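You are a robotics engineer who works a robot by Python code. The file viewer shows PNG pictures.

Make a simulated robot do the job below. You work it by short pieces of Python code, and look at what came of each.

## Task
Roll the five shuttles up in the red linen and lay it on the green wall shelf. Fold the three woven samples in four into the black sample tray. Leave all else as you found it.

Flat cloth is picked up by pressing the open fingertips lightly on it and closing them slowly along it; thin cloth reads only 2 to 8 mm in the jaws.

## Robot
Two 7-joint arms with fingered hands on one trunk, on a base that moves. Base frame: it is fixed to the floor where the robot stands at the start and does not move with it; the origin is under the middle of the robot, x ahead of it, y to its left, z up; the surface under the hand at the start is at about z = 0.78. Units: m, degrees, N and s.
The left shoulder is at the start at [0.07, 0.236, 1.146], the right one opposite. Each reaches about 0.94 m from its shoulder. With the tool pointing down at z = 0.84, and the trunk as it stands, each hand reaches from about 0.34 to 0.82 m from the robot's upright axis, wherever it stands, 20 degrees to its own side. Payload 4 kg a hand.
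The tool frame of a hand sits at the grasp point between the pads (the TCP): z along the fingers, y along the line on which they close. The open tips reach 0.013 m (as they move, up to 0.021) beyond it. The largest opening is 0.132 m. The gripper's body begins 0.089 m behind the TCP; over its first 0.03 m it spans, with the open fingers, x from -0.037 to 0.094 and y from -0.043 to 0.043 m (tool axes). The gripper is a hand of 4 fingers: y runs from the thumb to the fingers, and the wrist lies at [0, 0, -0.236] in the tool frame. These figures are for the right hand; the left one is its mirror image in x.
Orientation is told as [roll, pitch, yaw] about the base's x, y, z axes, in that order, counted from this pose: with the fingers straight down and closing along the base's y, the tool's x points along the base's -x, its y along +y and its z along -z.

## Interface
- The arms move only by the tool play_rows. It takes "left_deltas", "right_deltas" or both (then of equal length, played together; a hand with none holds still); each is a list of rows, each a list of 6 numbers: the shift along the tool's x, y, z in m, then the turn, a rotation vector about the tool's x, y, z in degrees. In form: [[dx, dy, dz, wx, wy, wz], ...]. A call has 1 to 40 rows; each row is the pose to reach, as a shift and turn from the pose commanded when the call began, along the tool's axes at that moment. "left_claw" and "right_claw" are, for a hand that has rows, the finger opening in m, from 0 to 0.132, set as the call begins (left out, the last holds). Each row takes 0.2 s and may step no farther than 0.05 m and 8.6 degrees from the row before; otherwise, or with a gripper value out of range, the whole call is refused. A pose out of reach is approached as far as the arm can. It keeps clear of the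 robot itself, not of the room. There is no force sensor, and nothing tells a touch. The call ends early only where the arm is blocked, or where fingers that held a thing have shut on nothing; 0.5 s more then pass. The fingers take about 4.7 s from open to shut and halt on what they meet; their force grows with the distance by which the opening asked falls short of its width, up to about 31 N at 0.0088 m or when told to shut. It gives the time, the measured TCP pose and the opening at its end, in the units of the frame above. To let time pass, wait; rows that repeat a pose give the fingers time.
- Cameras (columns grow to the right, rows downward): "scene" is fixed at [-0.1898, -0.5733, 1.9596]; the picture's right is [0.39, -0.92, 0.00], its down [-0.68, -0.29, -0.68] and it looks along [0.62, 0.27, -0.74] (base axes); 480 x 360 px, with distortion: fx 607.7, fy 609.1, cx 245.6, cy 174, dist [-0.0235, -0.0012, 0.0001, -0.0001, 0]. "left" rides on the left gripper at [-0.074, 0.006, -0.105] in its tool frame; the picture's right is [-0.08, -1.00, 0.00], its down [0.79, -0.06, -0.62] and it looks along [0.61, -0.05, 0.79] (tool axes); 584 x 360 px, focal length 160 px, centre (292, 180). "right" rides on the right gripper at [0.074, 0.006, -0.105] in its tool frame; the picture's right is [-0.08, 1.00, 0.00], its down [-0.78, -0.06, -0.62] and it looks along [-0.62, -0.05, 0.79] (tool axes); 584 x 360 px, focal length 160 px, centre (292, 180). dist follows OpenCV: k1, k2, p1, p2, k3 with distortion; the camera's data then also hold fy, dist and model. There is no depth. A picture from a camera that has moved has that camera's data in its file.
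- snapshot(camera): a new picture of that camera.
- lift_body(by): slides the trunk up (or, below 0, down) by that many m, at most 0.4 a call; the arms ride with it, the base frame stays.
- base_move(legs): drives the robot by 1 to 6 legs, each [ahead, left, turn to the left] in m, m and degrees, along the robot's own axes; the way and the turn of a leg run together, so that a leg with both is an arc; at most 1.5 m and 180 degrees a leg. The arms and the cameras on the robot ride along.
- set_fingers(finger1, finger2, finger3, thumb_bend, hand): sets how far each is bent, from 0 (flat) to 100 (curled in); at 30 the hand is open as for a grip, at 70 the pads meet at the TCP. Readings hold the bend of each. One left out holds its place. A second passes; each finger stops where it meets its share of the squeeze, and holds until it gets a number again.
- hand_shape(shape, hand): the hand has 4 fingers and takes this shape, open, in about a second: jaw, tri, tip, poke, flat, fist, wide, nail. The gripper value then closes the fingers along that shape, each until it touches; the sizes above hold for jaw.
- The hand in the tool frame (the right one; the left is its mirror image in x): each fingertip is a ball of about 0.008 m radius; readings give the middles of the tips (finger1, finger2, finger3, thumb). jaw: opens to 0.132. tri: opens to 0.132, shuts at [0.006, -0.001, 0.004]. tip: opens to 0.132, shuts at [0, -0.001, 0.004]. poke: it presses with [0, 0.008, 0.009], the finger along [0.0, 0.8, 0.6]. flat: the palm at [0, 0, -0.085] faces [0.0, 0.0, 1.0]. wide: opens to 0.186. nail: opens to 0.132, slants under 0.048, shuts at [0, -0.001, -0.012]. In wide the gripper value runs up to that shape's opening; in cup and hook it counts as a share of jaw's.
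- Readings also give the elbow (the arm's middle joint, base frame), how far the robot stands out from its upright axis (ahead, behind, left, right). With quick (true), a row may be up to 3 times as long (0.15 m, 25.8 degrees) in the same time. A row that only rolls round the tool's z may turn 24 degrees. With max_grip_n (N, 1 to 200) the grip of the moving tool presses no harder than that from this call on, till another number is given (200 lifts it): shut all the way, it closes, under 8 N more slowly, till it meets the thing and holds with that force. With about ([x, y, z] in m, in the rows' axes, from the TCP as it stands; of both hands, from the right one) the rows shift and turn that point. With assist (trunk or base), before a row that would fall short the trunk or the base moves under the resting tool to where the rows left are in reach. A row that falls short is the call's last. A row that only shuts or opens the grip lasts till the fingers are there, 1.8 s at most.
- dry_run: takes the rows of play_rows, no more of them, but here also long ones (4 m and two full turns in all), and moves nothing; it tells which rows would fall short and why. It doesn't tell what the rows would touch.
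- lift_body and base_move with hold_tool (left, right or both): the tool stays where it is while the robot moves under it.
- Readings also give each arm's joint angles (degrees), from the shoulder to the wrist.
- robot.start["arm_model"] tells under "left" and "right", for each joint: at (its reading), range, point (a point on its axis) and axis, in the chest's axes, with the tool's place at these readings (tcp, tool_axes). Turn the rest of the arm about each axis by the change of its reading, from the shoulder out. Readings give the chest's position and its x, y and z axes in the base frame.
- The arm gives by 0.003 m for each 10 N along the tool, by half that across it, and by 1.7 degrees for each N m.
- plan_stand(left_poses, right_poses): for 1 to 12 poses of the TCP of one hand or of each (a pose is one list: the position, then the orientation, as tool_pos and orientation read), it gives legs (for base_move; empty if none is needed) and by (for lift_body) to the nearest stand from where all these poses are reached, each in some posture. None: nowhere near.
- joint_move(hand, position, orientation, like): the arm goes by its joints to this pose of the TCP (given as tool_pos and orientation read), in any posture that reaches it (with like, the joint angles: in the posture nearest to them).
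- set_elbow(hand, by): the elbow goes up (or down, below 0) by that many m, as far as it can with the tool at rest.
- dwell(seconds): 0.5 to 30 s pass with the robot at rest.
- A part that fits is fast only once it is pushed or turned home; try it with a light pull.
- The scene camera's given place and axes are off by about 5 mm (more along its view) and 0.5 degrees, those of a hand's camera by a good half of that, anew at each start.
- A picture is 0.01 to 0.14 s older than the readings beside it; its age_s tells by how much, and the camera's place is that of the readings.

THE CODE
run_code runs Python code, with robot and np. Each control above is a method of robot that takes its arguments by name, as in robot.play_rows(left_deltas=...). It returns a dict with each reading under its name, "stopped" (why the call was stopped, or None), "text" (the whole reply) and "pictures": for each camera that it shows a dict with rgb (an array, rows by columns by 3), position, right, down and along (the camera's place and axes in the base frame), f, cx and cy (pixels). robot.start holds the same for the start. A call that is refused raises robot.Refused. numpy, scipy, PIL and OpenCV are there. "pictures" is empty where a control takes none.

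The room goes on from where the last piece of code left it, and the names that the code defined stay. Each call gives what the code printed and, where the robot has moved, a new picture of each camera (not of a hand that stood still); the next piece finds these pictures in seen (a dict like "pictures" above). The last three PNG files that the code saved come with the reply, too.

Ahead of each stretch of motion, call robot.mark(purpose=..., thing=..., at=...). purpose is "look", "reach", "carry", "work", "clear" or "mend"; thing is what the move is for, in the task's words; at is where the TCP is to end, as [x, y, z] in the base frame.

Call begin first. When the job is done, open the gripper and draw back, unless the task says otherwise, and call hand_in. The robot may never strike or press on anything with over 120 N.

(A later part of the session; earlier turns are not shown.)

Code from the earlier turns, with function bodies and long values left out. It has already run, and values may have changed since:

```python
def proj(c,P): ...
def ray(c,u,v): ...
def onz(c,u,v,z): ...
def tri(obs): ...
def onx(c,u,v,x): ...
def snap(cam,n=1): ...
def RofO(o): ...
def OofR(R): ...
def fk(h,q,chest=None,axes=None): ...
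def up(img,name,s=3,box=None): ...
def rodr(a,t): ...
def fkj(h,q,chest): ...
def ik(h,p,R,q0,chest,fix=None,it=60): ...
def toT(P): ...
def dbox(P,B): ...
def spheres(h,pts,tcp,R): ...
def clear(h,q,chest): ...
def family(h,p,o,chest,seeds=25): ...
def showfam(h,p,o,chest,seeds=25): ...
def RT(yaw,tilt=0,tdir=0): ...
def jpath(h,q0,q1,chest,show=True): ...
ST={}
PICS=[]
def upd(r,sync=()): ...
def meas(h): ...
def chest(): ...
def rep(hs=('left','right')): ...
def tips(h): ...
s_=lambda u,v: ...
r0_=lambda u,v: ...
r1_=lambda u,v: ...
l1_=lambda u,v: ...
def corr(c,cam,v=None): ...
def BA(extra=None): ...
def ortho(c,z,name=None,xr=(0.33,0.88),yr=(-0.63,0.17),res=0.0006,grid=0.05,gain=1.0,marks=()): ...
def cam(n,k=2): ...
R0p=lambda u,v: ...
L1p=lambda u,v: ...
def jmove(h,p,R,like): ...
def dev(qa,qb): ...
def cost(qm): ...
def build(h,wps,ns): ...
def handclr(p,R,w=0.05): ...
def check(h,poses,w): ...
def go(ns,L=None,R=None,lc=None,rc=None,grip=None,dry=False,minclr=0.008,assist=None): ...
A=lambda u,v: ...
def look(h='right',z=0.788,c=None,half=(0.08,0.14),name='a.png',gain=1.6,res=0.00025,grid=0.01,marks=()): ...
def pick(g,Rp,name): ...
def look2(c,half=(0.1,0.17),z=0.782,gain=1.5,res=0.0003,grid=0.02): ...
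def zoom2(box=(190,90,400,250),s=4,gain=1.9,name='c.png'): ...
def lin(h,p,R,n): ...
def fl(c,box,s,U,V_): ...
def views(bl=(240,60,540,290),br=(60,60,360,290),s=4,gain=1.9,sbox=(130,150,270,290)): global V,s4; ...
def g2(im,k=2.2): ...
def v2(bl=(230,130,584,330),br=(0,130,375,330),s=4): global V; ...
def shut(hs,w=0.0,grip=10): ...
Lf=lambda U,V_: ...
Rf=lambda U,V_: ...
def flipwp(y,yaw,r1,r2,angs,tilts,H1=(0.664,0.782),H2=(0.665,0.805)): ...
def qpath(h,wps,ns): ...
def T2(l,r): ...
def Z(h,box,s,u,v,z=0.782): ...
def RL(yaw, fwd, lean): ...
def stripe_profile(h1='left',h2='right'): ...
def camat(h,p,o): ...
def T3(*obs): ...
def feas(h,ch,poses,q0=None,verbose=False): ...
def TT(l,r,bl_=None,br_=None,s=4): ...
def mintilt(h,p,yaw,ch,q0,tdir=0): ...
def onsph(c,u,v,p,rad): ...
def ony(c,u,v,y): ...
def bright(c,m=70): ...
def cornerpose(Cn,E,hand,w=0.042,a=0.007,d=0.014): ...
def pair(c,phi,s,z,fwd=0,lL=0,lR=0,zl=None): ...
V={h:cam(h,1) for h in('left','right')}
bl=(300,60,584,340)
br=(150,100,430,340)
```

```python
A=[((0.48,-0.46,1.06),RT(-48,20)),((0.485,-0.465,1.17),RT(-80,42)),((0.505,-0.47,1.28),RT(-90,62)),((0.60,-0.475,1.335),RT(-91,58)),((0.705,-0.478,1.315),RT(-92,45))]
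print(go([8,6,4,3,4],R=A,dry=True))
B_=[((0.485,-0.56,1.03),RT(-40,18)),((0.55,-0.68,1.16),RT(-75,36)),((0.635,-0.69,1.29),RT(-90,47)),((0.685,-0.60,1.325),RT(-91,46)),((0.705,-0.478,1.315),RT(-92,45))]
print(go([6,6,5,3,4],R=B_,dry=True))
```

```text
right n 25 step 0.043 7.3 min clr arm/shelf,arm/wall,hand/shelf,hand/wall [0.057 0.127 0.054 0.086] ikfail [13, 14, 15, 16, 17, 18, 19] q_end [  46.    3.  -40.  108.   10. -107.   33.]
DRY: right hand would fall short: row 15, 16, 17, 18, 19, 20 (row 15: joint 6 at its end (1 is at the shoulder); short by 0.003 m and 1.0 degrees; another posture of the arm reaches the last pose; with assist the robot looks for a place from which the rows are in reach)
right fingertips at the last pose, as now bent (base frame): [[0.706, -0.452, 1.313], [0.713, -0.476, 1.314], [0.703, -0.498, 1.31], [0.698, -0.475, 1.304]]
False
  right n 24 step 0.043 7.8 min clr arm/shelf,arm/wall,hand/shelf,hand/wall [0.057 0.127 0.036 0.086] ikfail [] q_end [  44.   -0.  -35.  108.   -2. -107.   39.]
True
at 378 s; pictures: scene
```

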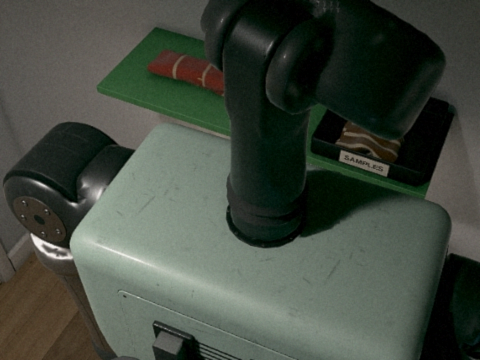

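```python
B_=[((0.485,-0.565,1.03),RT(-40,18)),((0.545,-0.69,1.16),RT(-75,37)),((0.632,-0.695,1.29),RT(-90,48)),((0.685,-0.605,1.328),RT(-91,46)),((0.705,-0.48,1.318),RT(-92,45))]
ns=[6,6,5,3,5]
if go(ns,R=B_,dry=True):
    robot.mark(purpose='carry',thing='gray woven sample, to the black sample tray',at=[0.705,-0.48,1.318])
    go(ns,R=B_)
    print(ST['right_fingertips'])
```

```text
right n 25 step 0.045 7.8 min clr arm/shelf,arm/wall,hand/shelf,hand/wall [0.057 0.127 0.039 0.085] ikfail [] q_end [  44.   -0.  -35.  108.   -2. -107.   39.]
  right n 25 step 0.045 7.8 min clr arm/shelf,arm/wall,hand/shelf,hand/wall [0.057 0.127 0.039 0.085] ikfail [] q_end [  44.   -0.  -35.  108.   -2. -107.   39.]
right p [ 0.7044 -0.4765  1.3186] o [45.1, 1.3, -91.7] err [-0.6  3.5  0.6] [-0.1 -0.1 -0.3] w 0.0 q [  45    0  -36  108   -1 -108   40] clr [0.147 0.131]
t 383.5 base [0.0556, -0.4663, -0.4] chest [0.0614, -0.4669, 1.4607]
[[0.0225, -0.0008, 0.0027], [-0.0001, 0.0056, 0.0074], [-0.0236, -0.0041, 0.0025], [-0.0004, -0.0109, 0.003]]
at 384 s; pictures: scene, right
```

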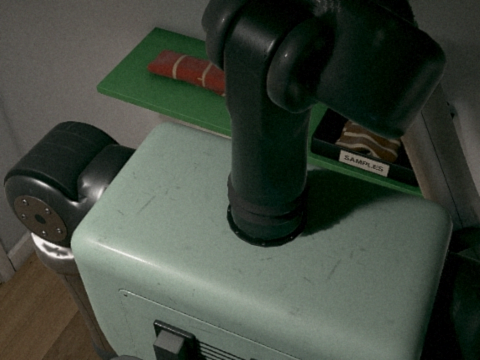

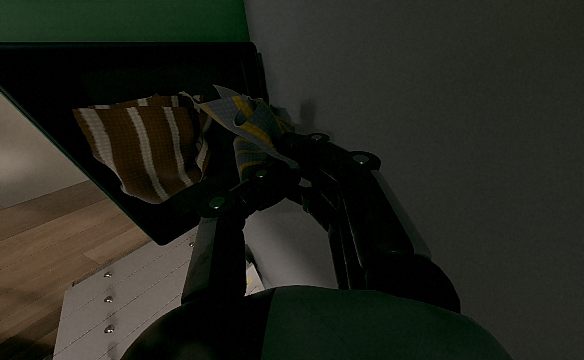

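```python
c=cam('right',6); V['right']=c
up(255*np.clip(np.asarray(c['rgb'])/90,0,1)**0.6,'b.png',4,(80,10,380,270))
```

```text
at 384 s; pictures: b.png
```

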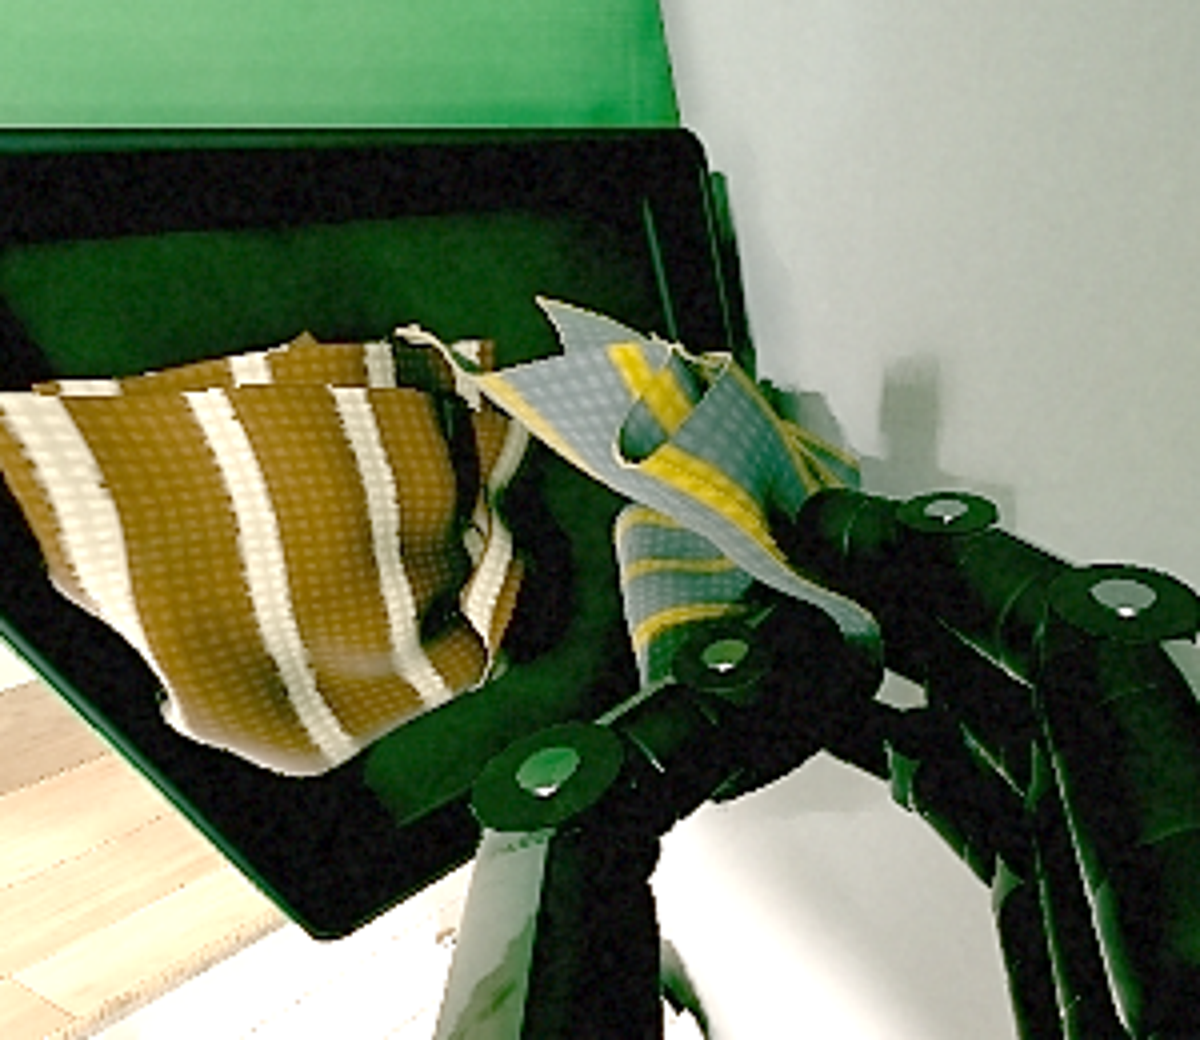

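```python
p=meas('right')[0]
for k,(U,V_) in {'near outer':(400,330),'near inner':(540,298),'far inner':(655,335),'far outer':(730,352),'near foldside':(622,510),'far foldside':(860,470)}.items():
    print(k,[onsph(c,80+U/4,10+V_/4,p,r_).tolist() for r_ in(0.11,0.125)])
ortho(bright(c,90),1.16,'b.png',xr=(0.56,0.82),yr=(-0.61,-0.35),res=0.0003,grid=0.02)
```

```text
near outer [[0.671, -0.415, 1.234], [0.676, -0.417, 1.213]]
near inner [[0.703, -0.415, 1.227], [0.71, -0.416, 1.209]]
far inner [[0.731, -0.429, 1.223], [0.74, -0.431, 1.208]]
far outer [[0.751, -0.437, 1.227], [0.761, -0.44, 1.213]]
near foldside [[0.712, -0.474, 1.209], [0.718, -0.479, 1.194]]
far foldside [[0.784, -0.48, 1.242], [0.794, -0.485, 1.232]]
at 384 s; pictures: b.png
```

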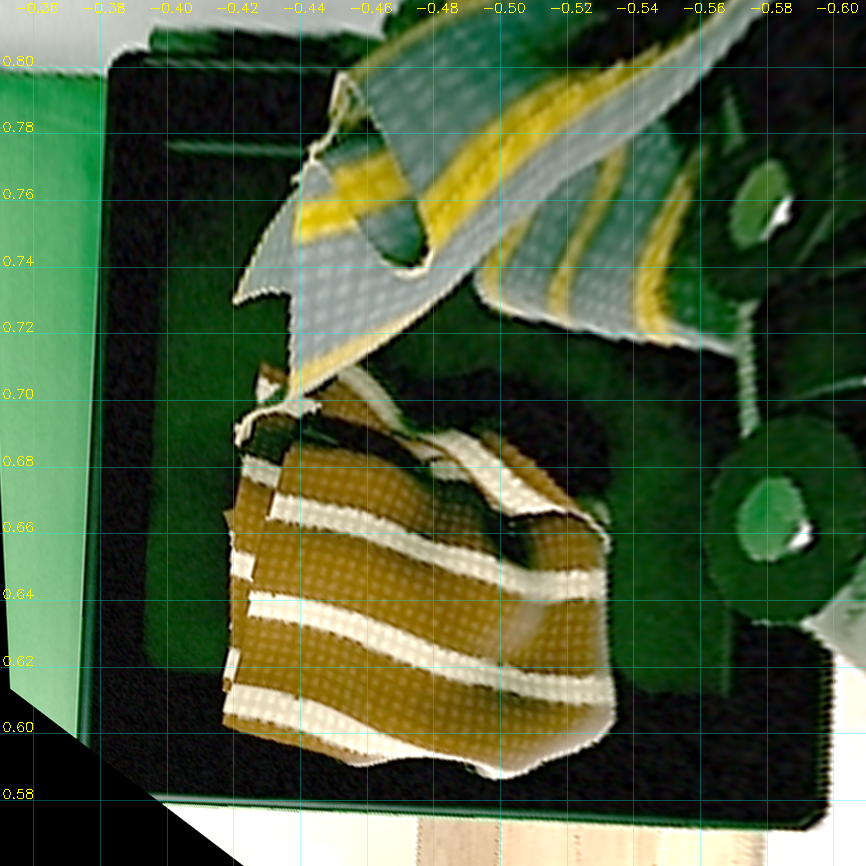

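```python
c=cam('right',24); V['right']=c
up(255*np.clip(np.asarray(c['rgb'])/80,0,1)**0.6,'b.png',8,(65,80,235,215))
S=cam('scene',24); up(255*np.clip(np.asarray(S['rgb'])/110,0,1)**0.6,'s.png',10,(320,105,420,185))
```

```text
at 384 s; pictures: b.png, s.png
```

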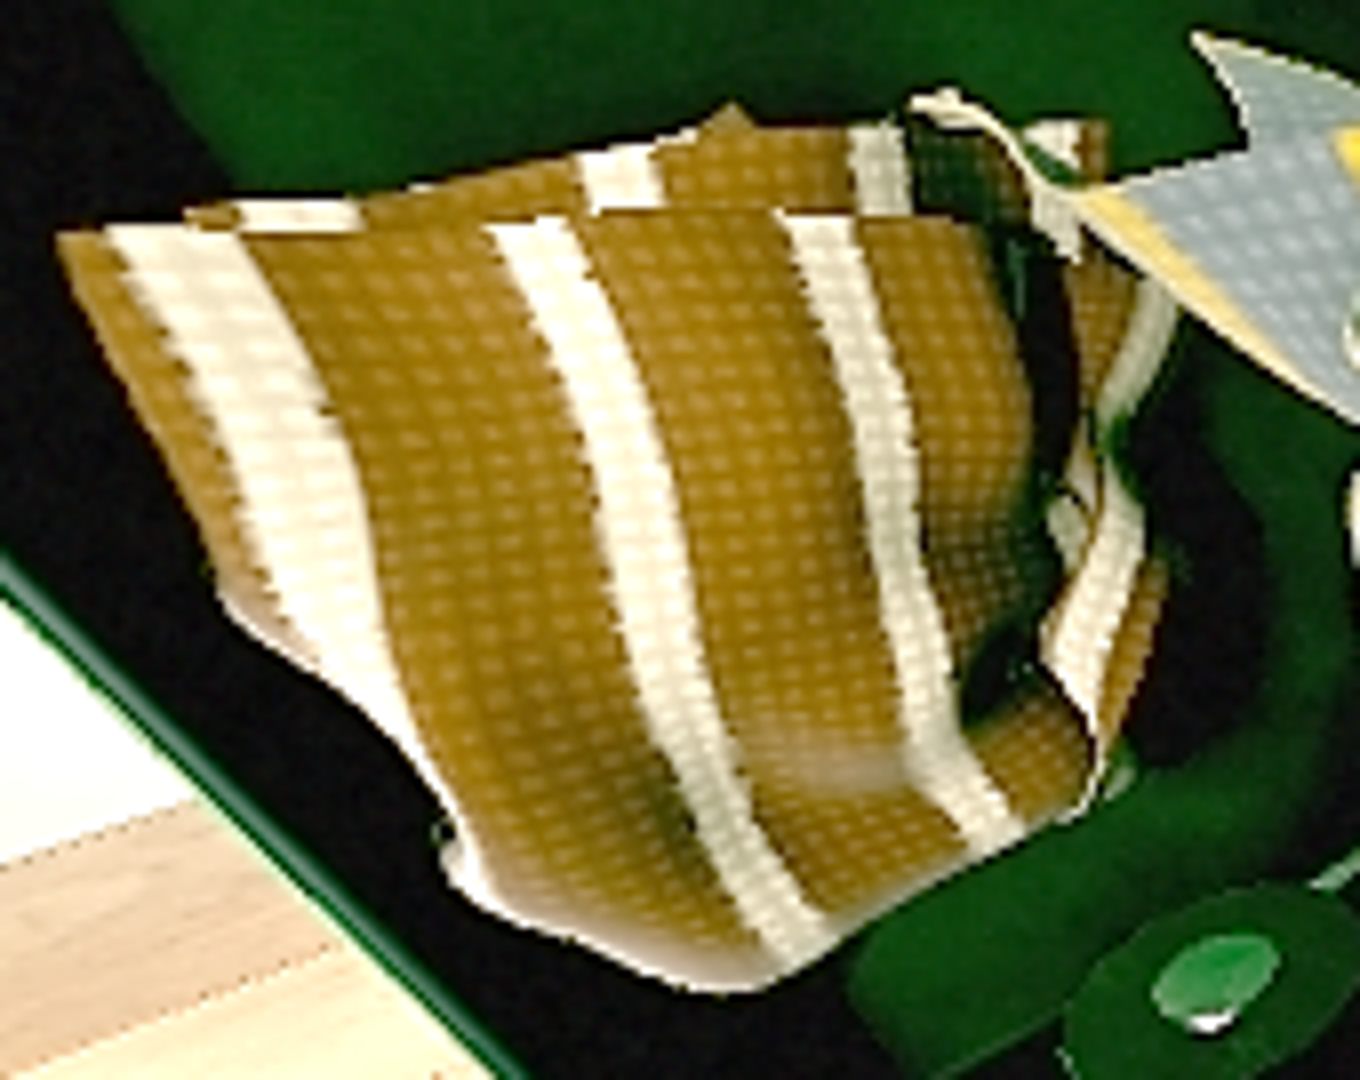

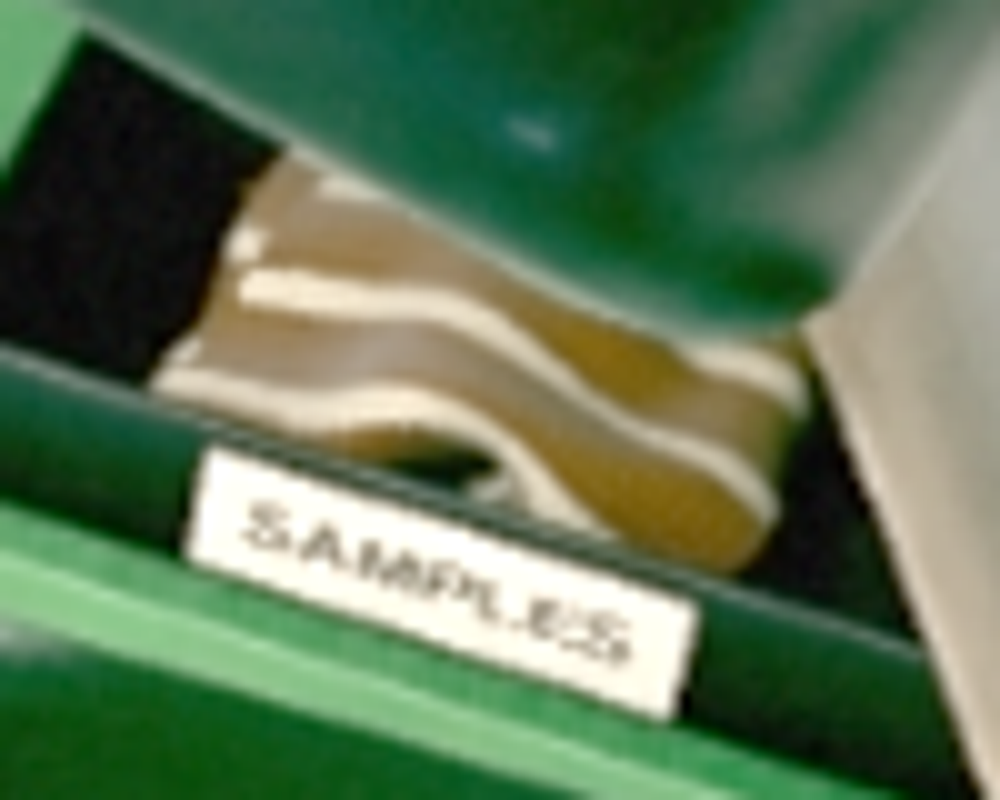

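```python
cands=[(i,np.round(p['right']['position'],3)) for i,p in enumerate(PICS) if 'right' in p and p['right']['position'][2]>1.25]
print(cands[-6:])
i0=[i for i,pos in cands if abs(pos[0]-0.517)<0.02 and abs(pos[1]+0.40)<0.02][-1]
cp=corr(dict(PICS[i0]['right']),'right')
now=lambda U,V_:(c,65+U/8,80+V_/8); prev=lambda U,V_:(cp,120+U/4,V_/4)
for k,a,b in [('s5 open',(170,230),(315,350)),('crest corner',(58,235),(293,350)),('s4 open',(525,222),(425,356)),('s3 open',(815,213),(513,358)),('inner s3',(620,152),(450,326)),('inner s2',(875,127),(526,322)),('inner corner',(1108,122),(578,328)),('bottom corner',(735,105),(480,315)),('s4 foldside',(795,950),(483,672)),('s3 foldside',(1000,838),(540,636)),('ridge',(1075,640),(583,575)),('s5 mid',(370,660),(400,570))]:
    print(k,T3(now(*a),prev(*b)))
```

```text
[]
Traceback (most recent call last):
  File "code194", line 4, in <module>
    i0=[i for i,pos in cands if abs(pos[0]-0.517)<0.02 and abs(pos[1]+0.40)<0.02][-1]
       ~~~~~~~~~~~~~~~~~~~~~~~~~~~~~~~~~~~~~~~~~~~~~~~~~~~~~~~~~~~~~~~~~~~~~~~~~~^^^^
IndexError: list index out of range
at 384 s; pictures: none, as the robot has not moved
```

```python
cp=camat('right',[0.5985,-0.4763,1.285],[52.0,1.2,-91.1]); print(cp['position'].round(3),c['position'].round(3))
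now=lambda U,V_:(c,65+U/8,80+V_/8); prev=lambda U,V_:(cp,120+U/4,V_/4)
for k,a,b in [('s5 open',(170,230),(315,350)),('crest corner',(58,235),(293,350)),('s4 open',(525,222),(425,356)),('s3 open',(815,213),(513,358)),('inner s4',(300,203),(350,342)),('inner s3',(620,152),(450,326)),('inner s2',(875,127),(526,322)),('inner corner',(1108,122),(578,328)),('bottom corner',(735,105),(480,315)),('s4 foldside',(795,950),(483,672)),('s3 foldside',(1000,838),(540,636)),('ridge',(1075,640),(583,575)),('s5 mid',(370,660),(400,570))]:
    print(k,T3(now(*a),prev(*b)))
```

```text
[ 0.518 -0.402  1.354] [ 0.634 -0.402  1.397]
s5 open (array([ 0.6102, -0.4183,  1.1546]), array([0.0003, 0.0003]))
crest corner (array([ 0.6028, -0.4168,  1.1589]), array([0., 0.]))
s4 open (array([ 0.6391, -0.4248,  1.1587]), array([0.0001, 0.0001]))
s3 open (array([ 0.6684, -0.4308,  1.1617]), array([0.0002, 0.0002]))
inner s4 (array([ 0.6214, -0.4184,  1.1527]), array([0.0003, 0.0003]))
inner s3 (array([ 0.6525, -0.4195,  1.1557]), array([0.0004, 0.0004]))
inner s2 (array([ 0.6816, -0.4228,  1.1561]), array([0.0004, 0.0004]))
inner corner (array([ 0.7172, -0.4301,  1.1426]), array([0.0006, 0.0006]))
bottom corner (array([ 0.6678, -0.4181,  1.151 ]), array([0.0003, 0.0003]))
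s4 foldside (array([ 0.6133, -0.5195,  1.1753]), array([0.0028, 0.0028]))
s3 foldside (array([ 0.6449, -0.5232,  1.1679]), array([0.002, 0.002]))
ridge (array([ 0.6693, -0.5016,  1.1708]), array([0.0037, 0.0037]))
s5 mid (array([ 0.5987, -0.4668,  1.1773]), array([0.0045, 0.0045]))
at 384 s; pictures: none, as the robot has not moved
```

```python
Lw=[((0.485,-0.275,1.00),RT(180,12)),((0.495,-0.285,1.13),RT(178,32)),((0.555,-0.31,1.215),RT(174,44)),((0.635,-0.40,1.245),RT(166,38,-10)),((0.668,-0.462,1.215),RT(160,30,-16))]
Rw=[((0.70,-0.55,1.325),RT(-92,46)),((0.69,-0.65,1.33),RT(-92,46)),((0.685,-0.68,1.33),RT(-92,46)),None,None]
ns=[5,5,4,4,4]
print(go(ns,L=Lw,R=Rw,lc=0.06,dry=True))
print(go(ns+[3],L=Lw+[((0.682,-0.47,1.163),RT(158,26,-20))],R=Rw+[None],lc=0.06,dry=True,minclr=-1))
```

```text
left n 22 step 0.036 4.5 min clr arm/shelf,arm/wall,hand/shelf,hand/wall [0.053 0.144 0.    0.096] ikfail [9, 10, 11, 12] q_end [  28.  -22.   -7.  105.  -44. -111.  -60.]
  right n 22 step 0.023 0.3 min clr arm/shelf,arm/wall,hand/shelf,hand/wall [0.144 0.127 0.111 0.086] ikfail [] q_end [  32.    1.   -4.  124.    0. -110.    6.]
DRY: left hand would fall short: row 11, 12, 13, 14 (row 11: the arm would meet the robot's body; short by 0.026 m and 4.0 degrees; the last pose is in reach with the trunk moved by -0.25 m; with assist the robot looks for a place from which the rows are in reach)
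left fingertips at the last pose, as now bent (base frame): [[0.64, -0.484, 1.198], [0.659, -0.491, 1.21], [0.677, -0.498, 1.221], [0.68, -0.427, 1.214]]
right fingertips at the last pose, as now bent (base frame): [[0.686, -0.654, 1.328], [0.693, -0.678, 1.33], [0.683, -0.7, 1.325], [0.679, -0.677, 1.32]]
False
  left n 25 step 0.036 4.5 min clr arm/shelf,arm/wall,hand/shelf,hand/wall [0.014 0.124 0.    0.08 ] ikfail [9, 10, 11, 12] q_end [  28.  -20.   -6.   96.  -44. -105.  -60.]
  right n 25 step 0.023 0.3 min clr arm/shelf,arm/wall,hand/shelf,hand/wall [0.144 0.127 0.111 0.086] ikfail [] q_end [  32.    1.   -4.  124.    0. -110.    6.]
DRY: left hand would fall short: row 11, 12, 13, 14 (row 11: the arm would meet the robot's body; short by 0.026 m and 4.0 degrees; the last pose is in reach with the trunk moved by -0.2 m; with assist the robot looks for a place from which the rows are in reach)
left fingertips at the last pose, as now bent (base frame): [[0.652, -0.491, 1.148], [0.671, -0.499, 1.158], [0.69, -0.507, 1.168], [0.695, -0.436, 1.161]]
right fingertips at the last pose, as now bent (base frame): [[0.686, -0.654, 1.328], [0.693, -0.678, 1.33], [0.683, -0.7, 1.325], [0.679, -0.677, 1.32]]
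False
at 384 s; pictures: scene
```

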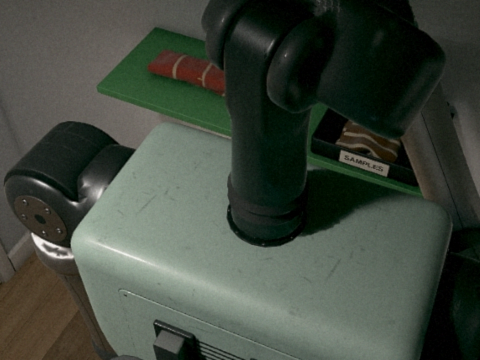

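```python
c1=camat('right',[0.4048,-0.4724,0.8356],[0.5,-0.8,-46.1]); c2=camat('right',[0.4028,-0.4057,0.7926],[-0.2,-0.3,-67.5])
print('foot',onz(c1,95,80,0.0).round(3),onz(c2,150,158,0.0).round(3),T3((c1,95,80),(c2,150,158)))
# planes through the leg
n1=np.cross(ray(c1,95,80),ray(c1,0,90)); n2=np.cross(ray(c2,150,158),ray(c2,0,266)); d=np.cross(n1,n2); d/=np.linalg.norm(d); print('dir',d.round(2))
for z in(0.0,0.1,0.2,0.3,0.5): print(z,onz(c1,0,90,z).round(2),onz(c2,0,266,z).round(2),onz(c2,75,212,z).round(2))
print('base outline',[onz(c2,u,v,0.25).round(2).tolist() for u,v in[(240,125),(215,137),(160,120)]])
print(ST['stands out'])
up(g2(robot.start['pictures']['left']['rgb']),'a.png',2); up(g2(robot.start['pictures']['right']['rgb']),'b.png',2)
```

```text
foot [-0.32  -1.109 -0.   ] [-0.328 -1.117  0.   ] (array([-0.2788, -1.0641,  0.0608]), array([0.0018, 0.0018]))
dir [0.23 0.26 0.94]
0.0 [-0.69 -1.46 -0.  ] [-2.41 -3.4  -0.  ] [-1.04 -1.9   0.  ]
0.1 [-0.57 -1.35  0.1 ] [-2.1  -3.06  0.1 ] [-0.88 -1.73  0.1 ]
0.2 [-0.46 -1.24  0.2 ] [-1.79 -2.71  0.2 ] [-0.73 -1.55  0.2 ]
0.3 [-0.35 -1.13  0.3 ] [-1.48 -2.37  0.3 ] [-0.57 -1.38  0.3 ]
0.5 [-0.13 -0.91  0.5 ] [-0.86 -1.69  0.5 ] [-0.25 -1.03  0.5 ]
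base outline [[0.25, -0.61, 0.25], [0.15, -0.7, 0.25], [-0.06, -0.69, 0.25]]
[0.67, 0.29, 0.29, 0.3]
at 384 s; pictures: a.png, b.png
```

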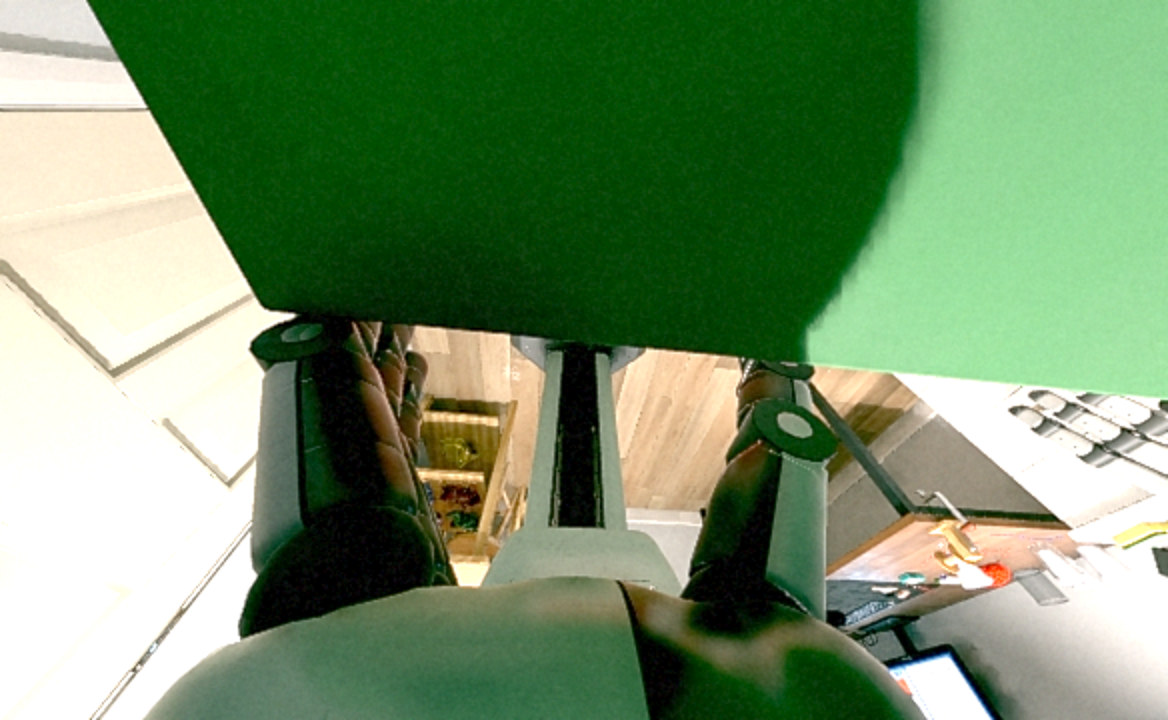

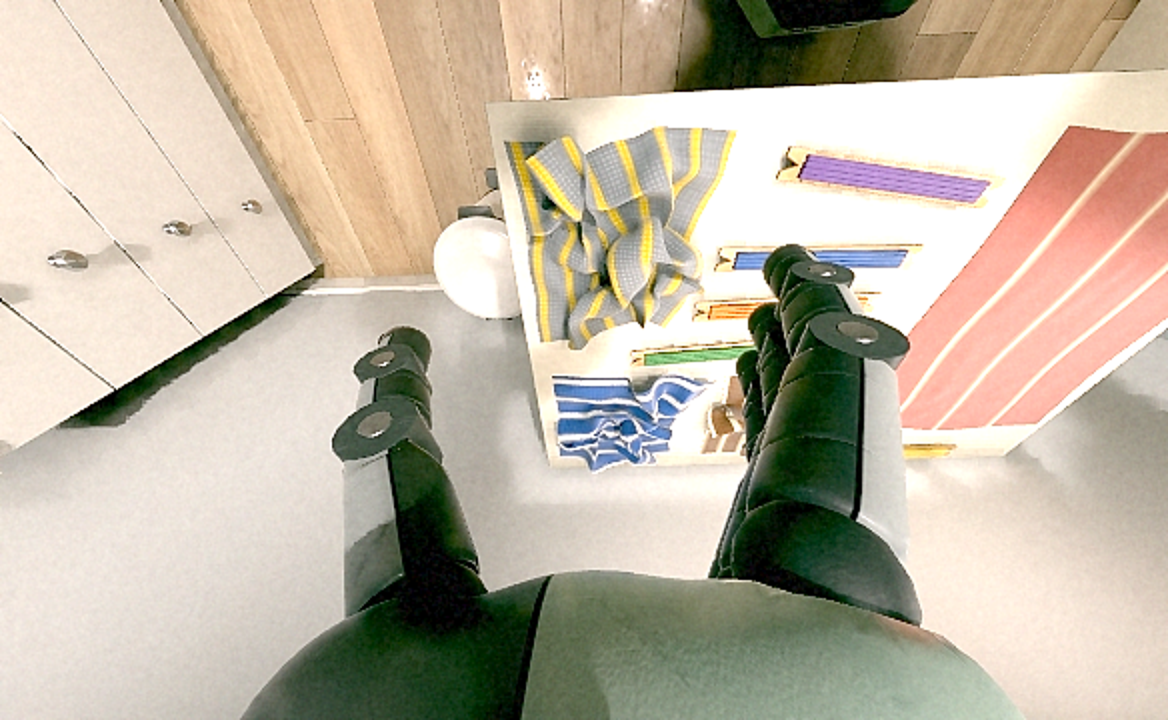

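```python
robot.mark(purpose='mend',thing='brown woven sample, take it out to refold its pleat',at=[0.68,-0.47,1.165])
r=upd(robot.base_move(legs=[[-0.11,0,0]]),sync=('left','right')); rep()
Lw=[((0.44,-0.275,1.00),RT(180,8)),((0.485,-0.29,1.14),RT(178,24)),((0.555,-0.33,1.23),RT(174,32)),((0.635,-0.41,1.25),RT(166,27,-10)),((0.672,-0.462,1.22),RT(160,20,-16))]
Rw=[((0.60,-0.56,1.33),RT(-92,46)),((0.61,-0.66,1.33),RT(-92,46)),((0.615,-0.69,1.33),RT(-92,46)),None,None]
ns=[5,5,4,4,3]
print(go(ns,L=Lw,R=Rw,lc=0.06,dry=True,minclr=0.0))
print(go(ns+[3],L=Lw+[((0.682,-0.47,1.163),RT(158,12,-20))],R=Rw+[None],lc=0.06,dry=True,minclr=-1))
c=cam('right',12); V['right']=c
up(255*np.clip(np.asarray(c['rgb'])/90,0,1)**0.6,'b.png',4,(120,10,420,270))
```

```text
left p [ 0.386  -0.268   0.8653] o [0.0, 3.0, 179.8] err [0. 0. 0.] [0. 0. 0.] w 0.0516 q [ -4   0   2  97 -34 -90 -57] clr [0.166 0.396]
right p [ 0.5907 -0.4769  1.3188] o [45.2, 1.3, -91.6] err [0. 0. 0.] [0. 0. 0.] w 0.0 q [  45    0  -36  108   -1 -107   39] clr [0.164 0.244]
t 385.6 base [-0.0568, -0.4686, -0.0] chest [-0.0536, -0.467, 1.4607]
  left n 21 step 0.038 3.9 min clr arm/shelf,arm/wall,hand/shelf,hand/wall [0.075 0.126 0.008 0.091] ikfail [] q_end [  53.  -17.   -4.   67.  -29. -103.  -68.]
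  right n 21 step 0.023 0.2 min clr arm/shelf,arm/wall,hand/shelf,hand/wall [0.161 0.21  0.112 0.168] ikfail [] q_end [  36.   -0.   -2.  115.   -2. -105.    5.]
True
  left n 24 step 0.038 3.8 min clr arm/shelf,arm/wall,hand/shelf,hand/wall [0.021 0.104 0.    0.08 ] ikfail [] q_end [ 59. -16.  -5.  48. -27. -97. -70.]
  right n 24 step 0.023 0.2 min clr arm/shelf,arm/wall,hand/shelf,hand/wall [0.161 0.21  0.112 0.168] ikfail [] q_end [  36.   -0.   -2.  115.   -2. -105.    5.]
True
at 387 s; pictures: scene, right, left, b.png
```

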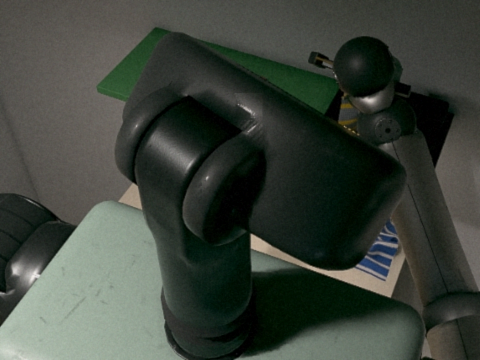

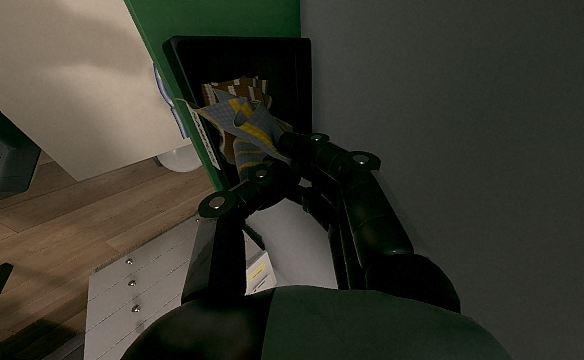

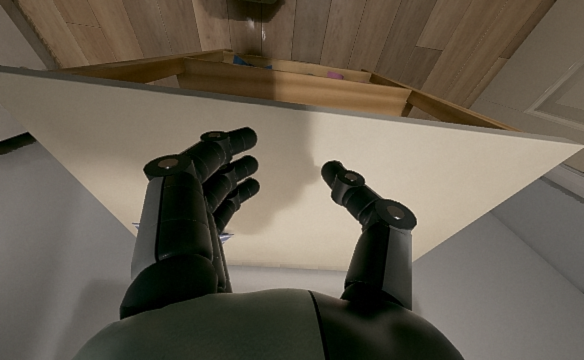

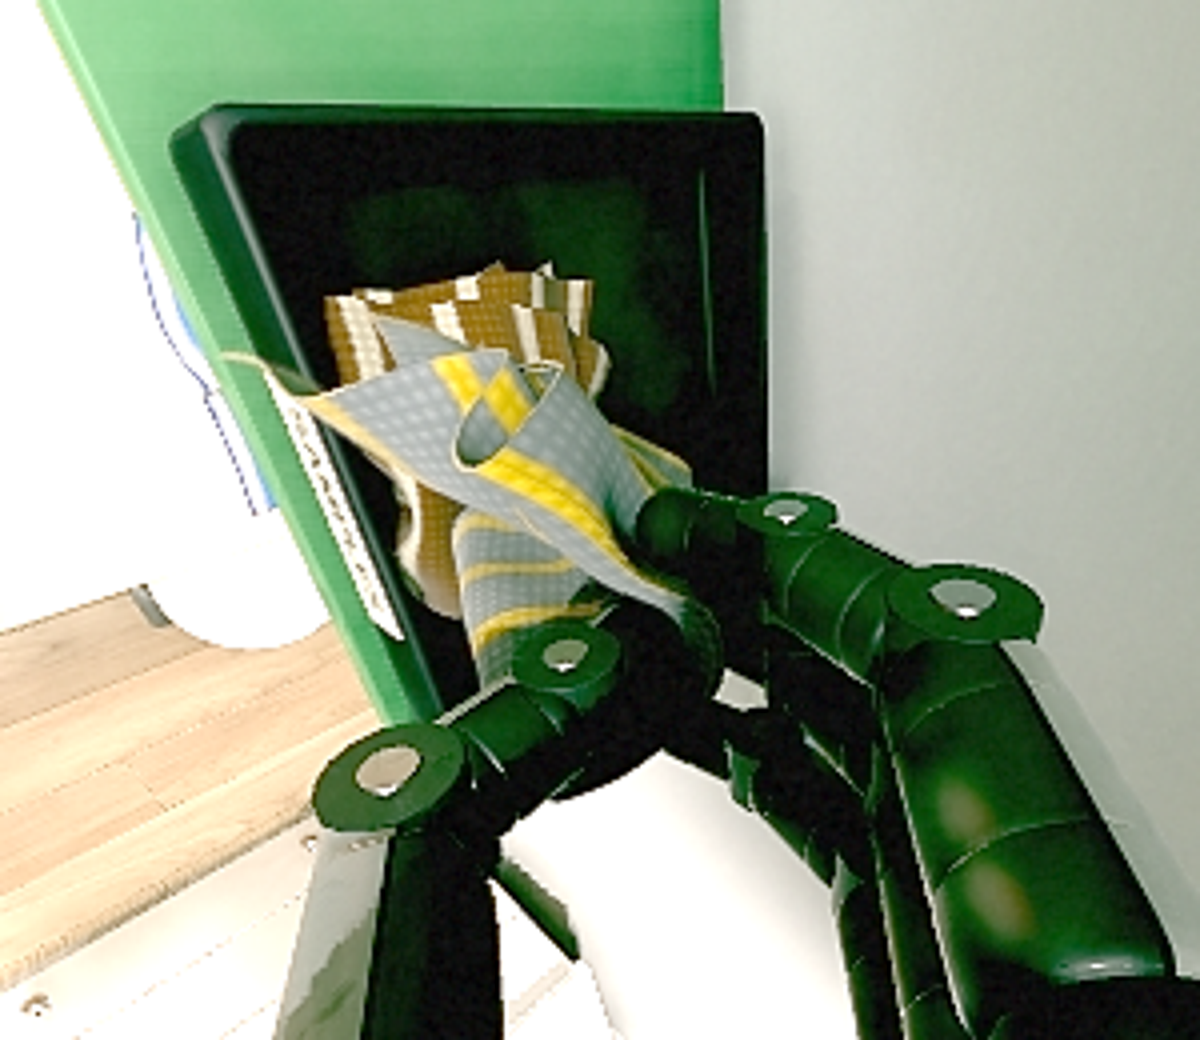

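```python
Lw=[((0.44,-0.275,1.00),RT(180,8)),((0.485,-0.29,1.14),RT(178,24)),((0.555,-0.33,1.235),RT(174,32)),((0.635,-0.41,1.255),RT(166,26,-10)),((0.675,-0.462,1.222),RT(160,16,-16))]
go(ns,L=Lw,R=Rw,lc=0.06,minclr=0.0)
c=cam('left',10); V['left']=c
bl=(150,90,450,330)
up(255*np.clip(np.asarray(c['rgb'])[::-1,::-1]/120,0,1)**0.6,'a.png',4.5,bl)
ortho(bright(c,120),1.16,'b.png',xr=(0.56,0.82),yr=(-0.61,-0.35),res=0.0003,grid=0.02)
```

```text
left n 21 step 0.038 5.0 min clr arm/shelf,arm/wall,hand/shelf,hand/wall [0.079 0.118 0.012 0.088] ikfail [] q_end [  56.  -17.   -5.   61.  -23. -104.  -73.]
  right n 21 step 0.023 0.2 min clr arm/shelf,arm/wall,hand/shelf,hand/wall [0.161 0.21  0.112 0.168] ikfail [] q_end [  36.   -0.   -2.  115.   -2. -105.    5.]
left p [ 0.6757 -0.4625  1.2219] o [-1.4, 16.0, 159.8] err [ 0.7 -0.5 -0.1] [ 0.2 -0.1  0. ] w 0.06 q [  55  -17   -6   64  -20 -105  -75] clr [0.083 0.12 ]
right p [ 0.6165 -0.6907  1.3288] o [46.1, 1.5, -91.3] err [ 1.5 -0.7 -1.2] [ 0.1 -0.1  0.1] w 0.0 q [  35    0   -2  116   -2 -105    5] clr [0.19  0.211]
t 391.8 base [-0.0564, -0.4686, -0.0] chest [-0.049, -0.4686, 1.4607]
at 392 s; pictures: scene, right, left, a.png, b.png
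```

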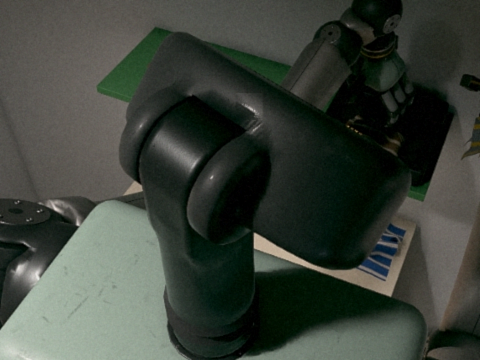

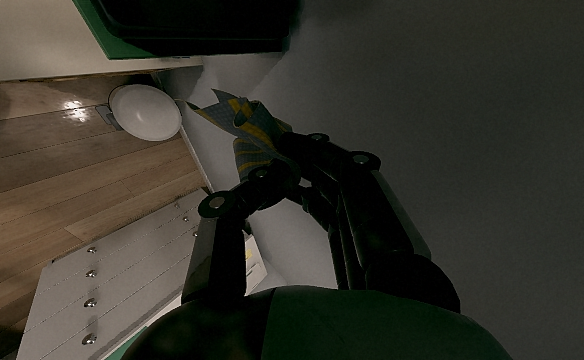

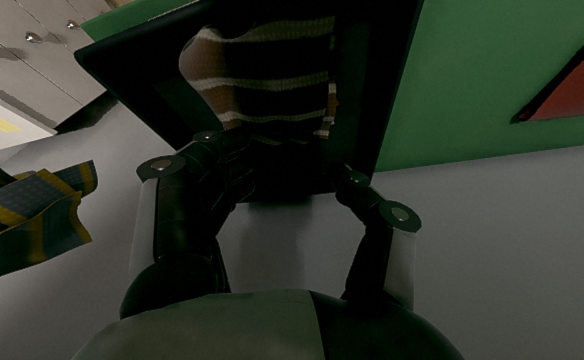

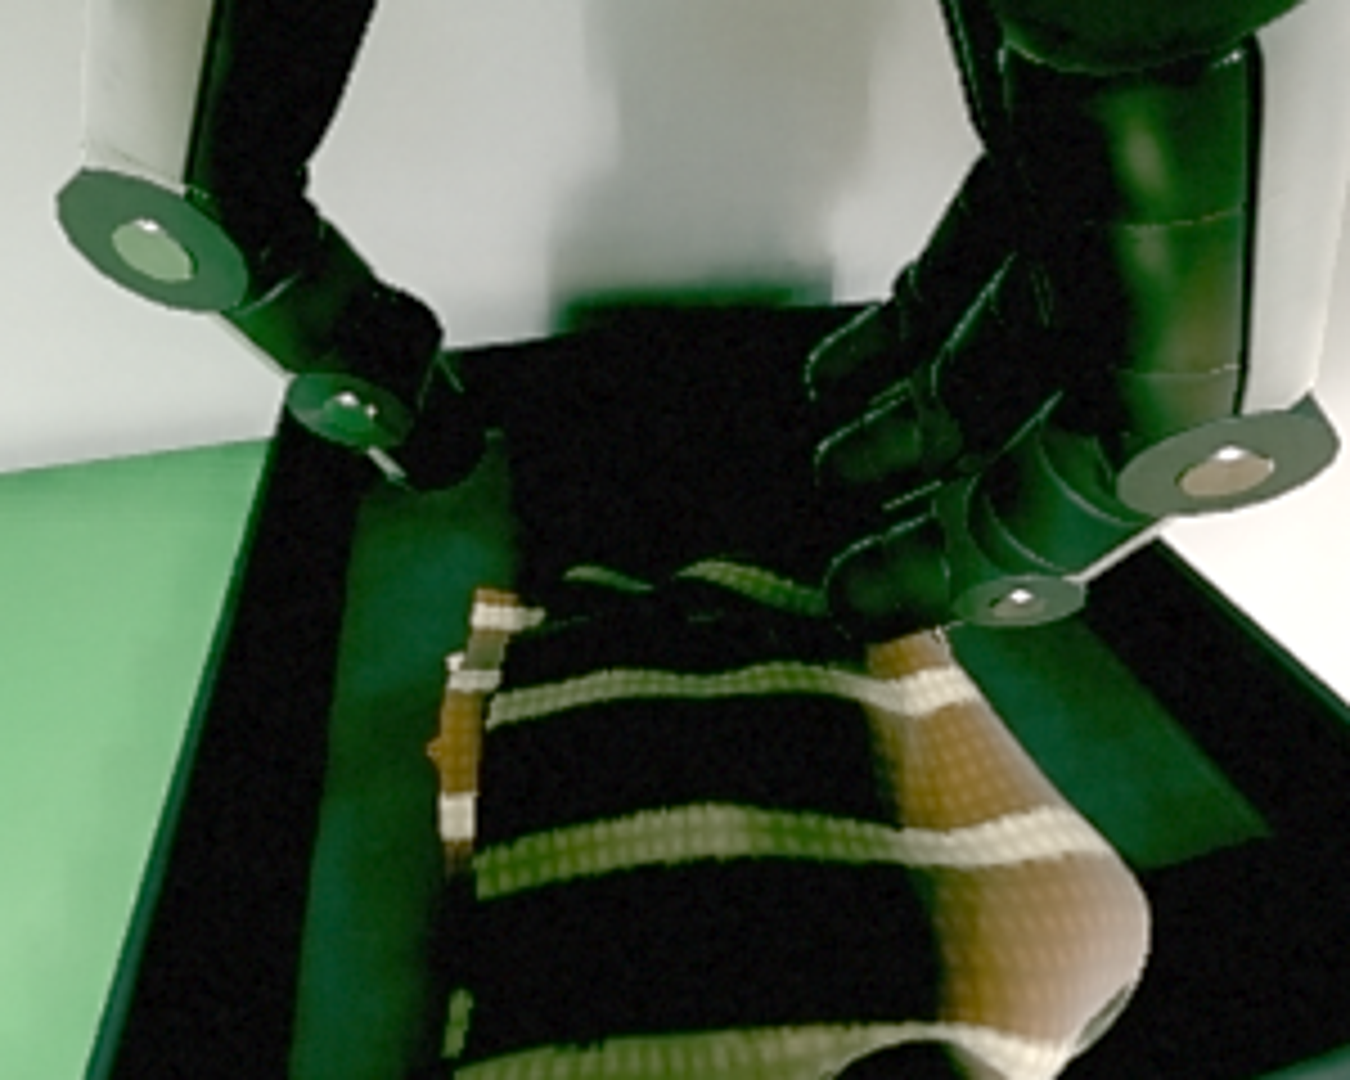

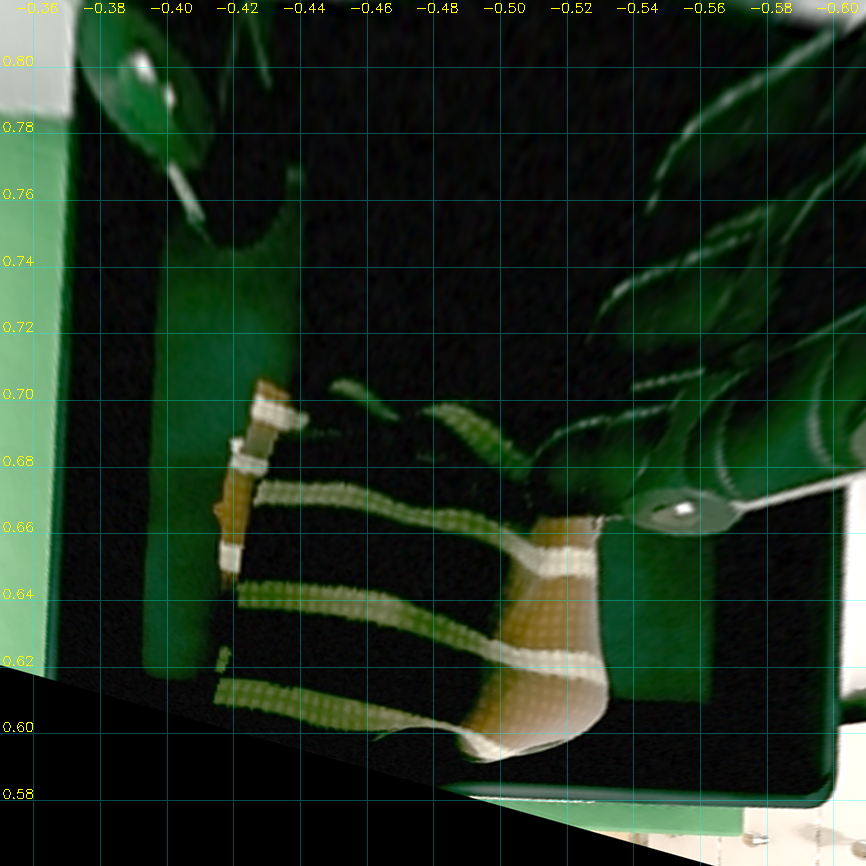

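```python
for t,td in [(6,-20),(9,-20),(12,-20),(10,-60),(12,-90)]:
    Lw=[((0.683,-0.472,1.212),RT(115,13,-20)),((0.688,-0.477,1.195),RT(70,t,td)),((0.690,-0.478,1.162),RT(68,t,td))]
    print(t,td,go([8,8,3],L=Lw,lc=0.026,dry=True,minclr=-1))
print(ST["left joints allow a turn about the tool's z of"])
```

```text
left n 19 step 0.015 7.5 min clr arm/shelf,arm/wall,hand/shelf,hand/wall [0.022 0.087 0.    0.066] ikfail [] q_end [  75.  -15.   -5.   19.  -39.  -88. -147.]
6 -20 True
  left n 19 step 0.015 7.5 min clr arm/shelf,arm/wall,hand/shelf,hand/wall [0.021 0.091 0.    0.066] ikfail [] q_end [  71.  -14.   -5.   27.  -47.  -90. -140.]
9 -20 True
  left n 19 step 0.015 7.5 min clr arm/shelf,arm/wall,hand/shelf,hand/wall [0.02  0.096 0.    0.066] ikfail [] q_end [  67.  -14.   -4.   34.  -52.  -90. -136.]
12 -20 True
  left n 19 step 0.015 7.5 min clr arm/shelf,arm/wall,hand/shelf,hand/wall [0.021 0.086 0.    0.066] ikfail [] q_end [  73.  -14.    2.   23.  -44.  -89. -146.]
10 -60 True
  left n 19 step 0.015 7.5 min clr arm/shelf,arm/wall,hand/shelf,hand/wall [0.02  0.078 0.    0.064] ikfail [] q_end [  78.  -14.    8.   12.  -27.  -87. -163.]
12 -90 True
[150.0, -240.0]
at 392 s; pictures: scene
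```

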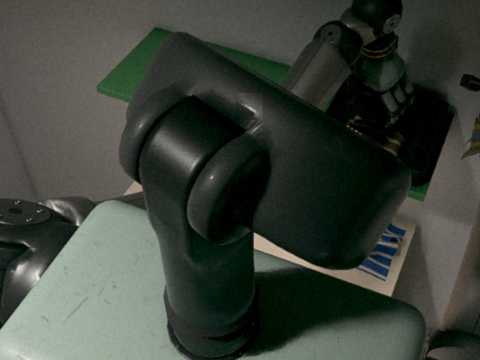

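```python
Lw=[((0.683,-0.472,1.212),RT(115,13,-20)),((0.688,-0.476,1.192),RT(72,9,-20)),((0.690,-0.477,1.162),RT(68,9,-20))]
go([7,7,3],L=Lw,lc=0.028,minclr=-1)
print(tips('left').round(3))
c=cam('left',12); V['left']=c
up(255*np.clip(np.asarray(c['rgb'])[::-1,::-1]/70,0,1)**0.6,'a.png',4.5,(150,70,450,310))
```

```text
left n 17 step 0.013 8.5 min clr arm/shelf,arm/wall,hand/shelf,hand/wall [0.021 0.091 0.    0.066] ikfail [] q_end [  71.  -14.   -5.   27.  -47.  -90. -140.]
left p [ 0.692  -0.4769  1.164 ] o [-9.0, -0.4, 68.0] err [2.  0.1 2. ] [ 0.1 -0.  -0. ] w 0.0283 q [  72  -14   -6   25  -48  -88 -139] clr [0.028 0.092]
t 395.8 base [-0.0564, -0.4686, -0.0] chest [-0.0501, -0.4687, 1.4607]
[[ 0.681 -0.447  1.156]
 [ 0.672 -0.469  1.156]
 [ 0.665 -0.491  1.156]
 [ 0.714 -0.486  1.164]]
at 396 s; pictures: scene, left, a.png
```

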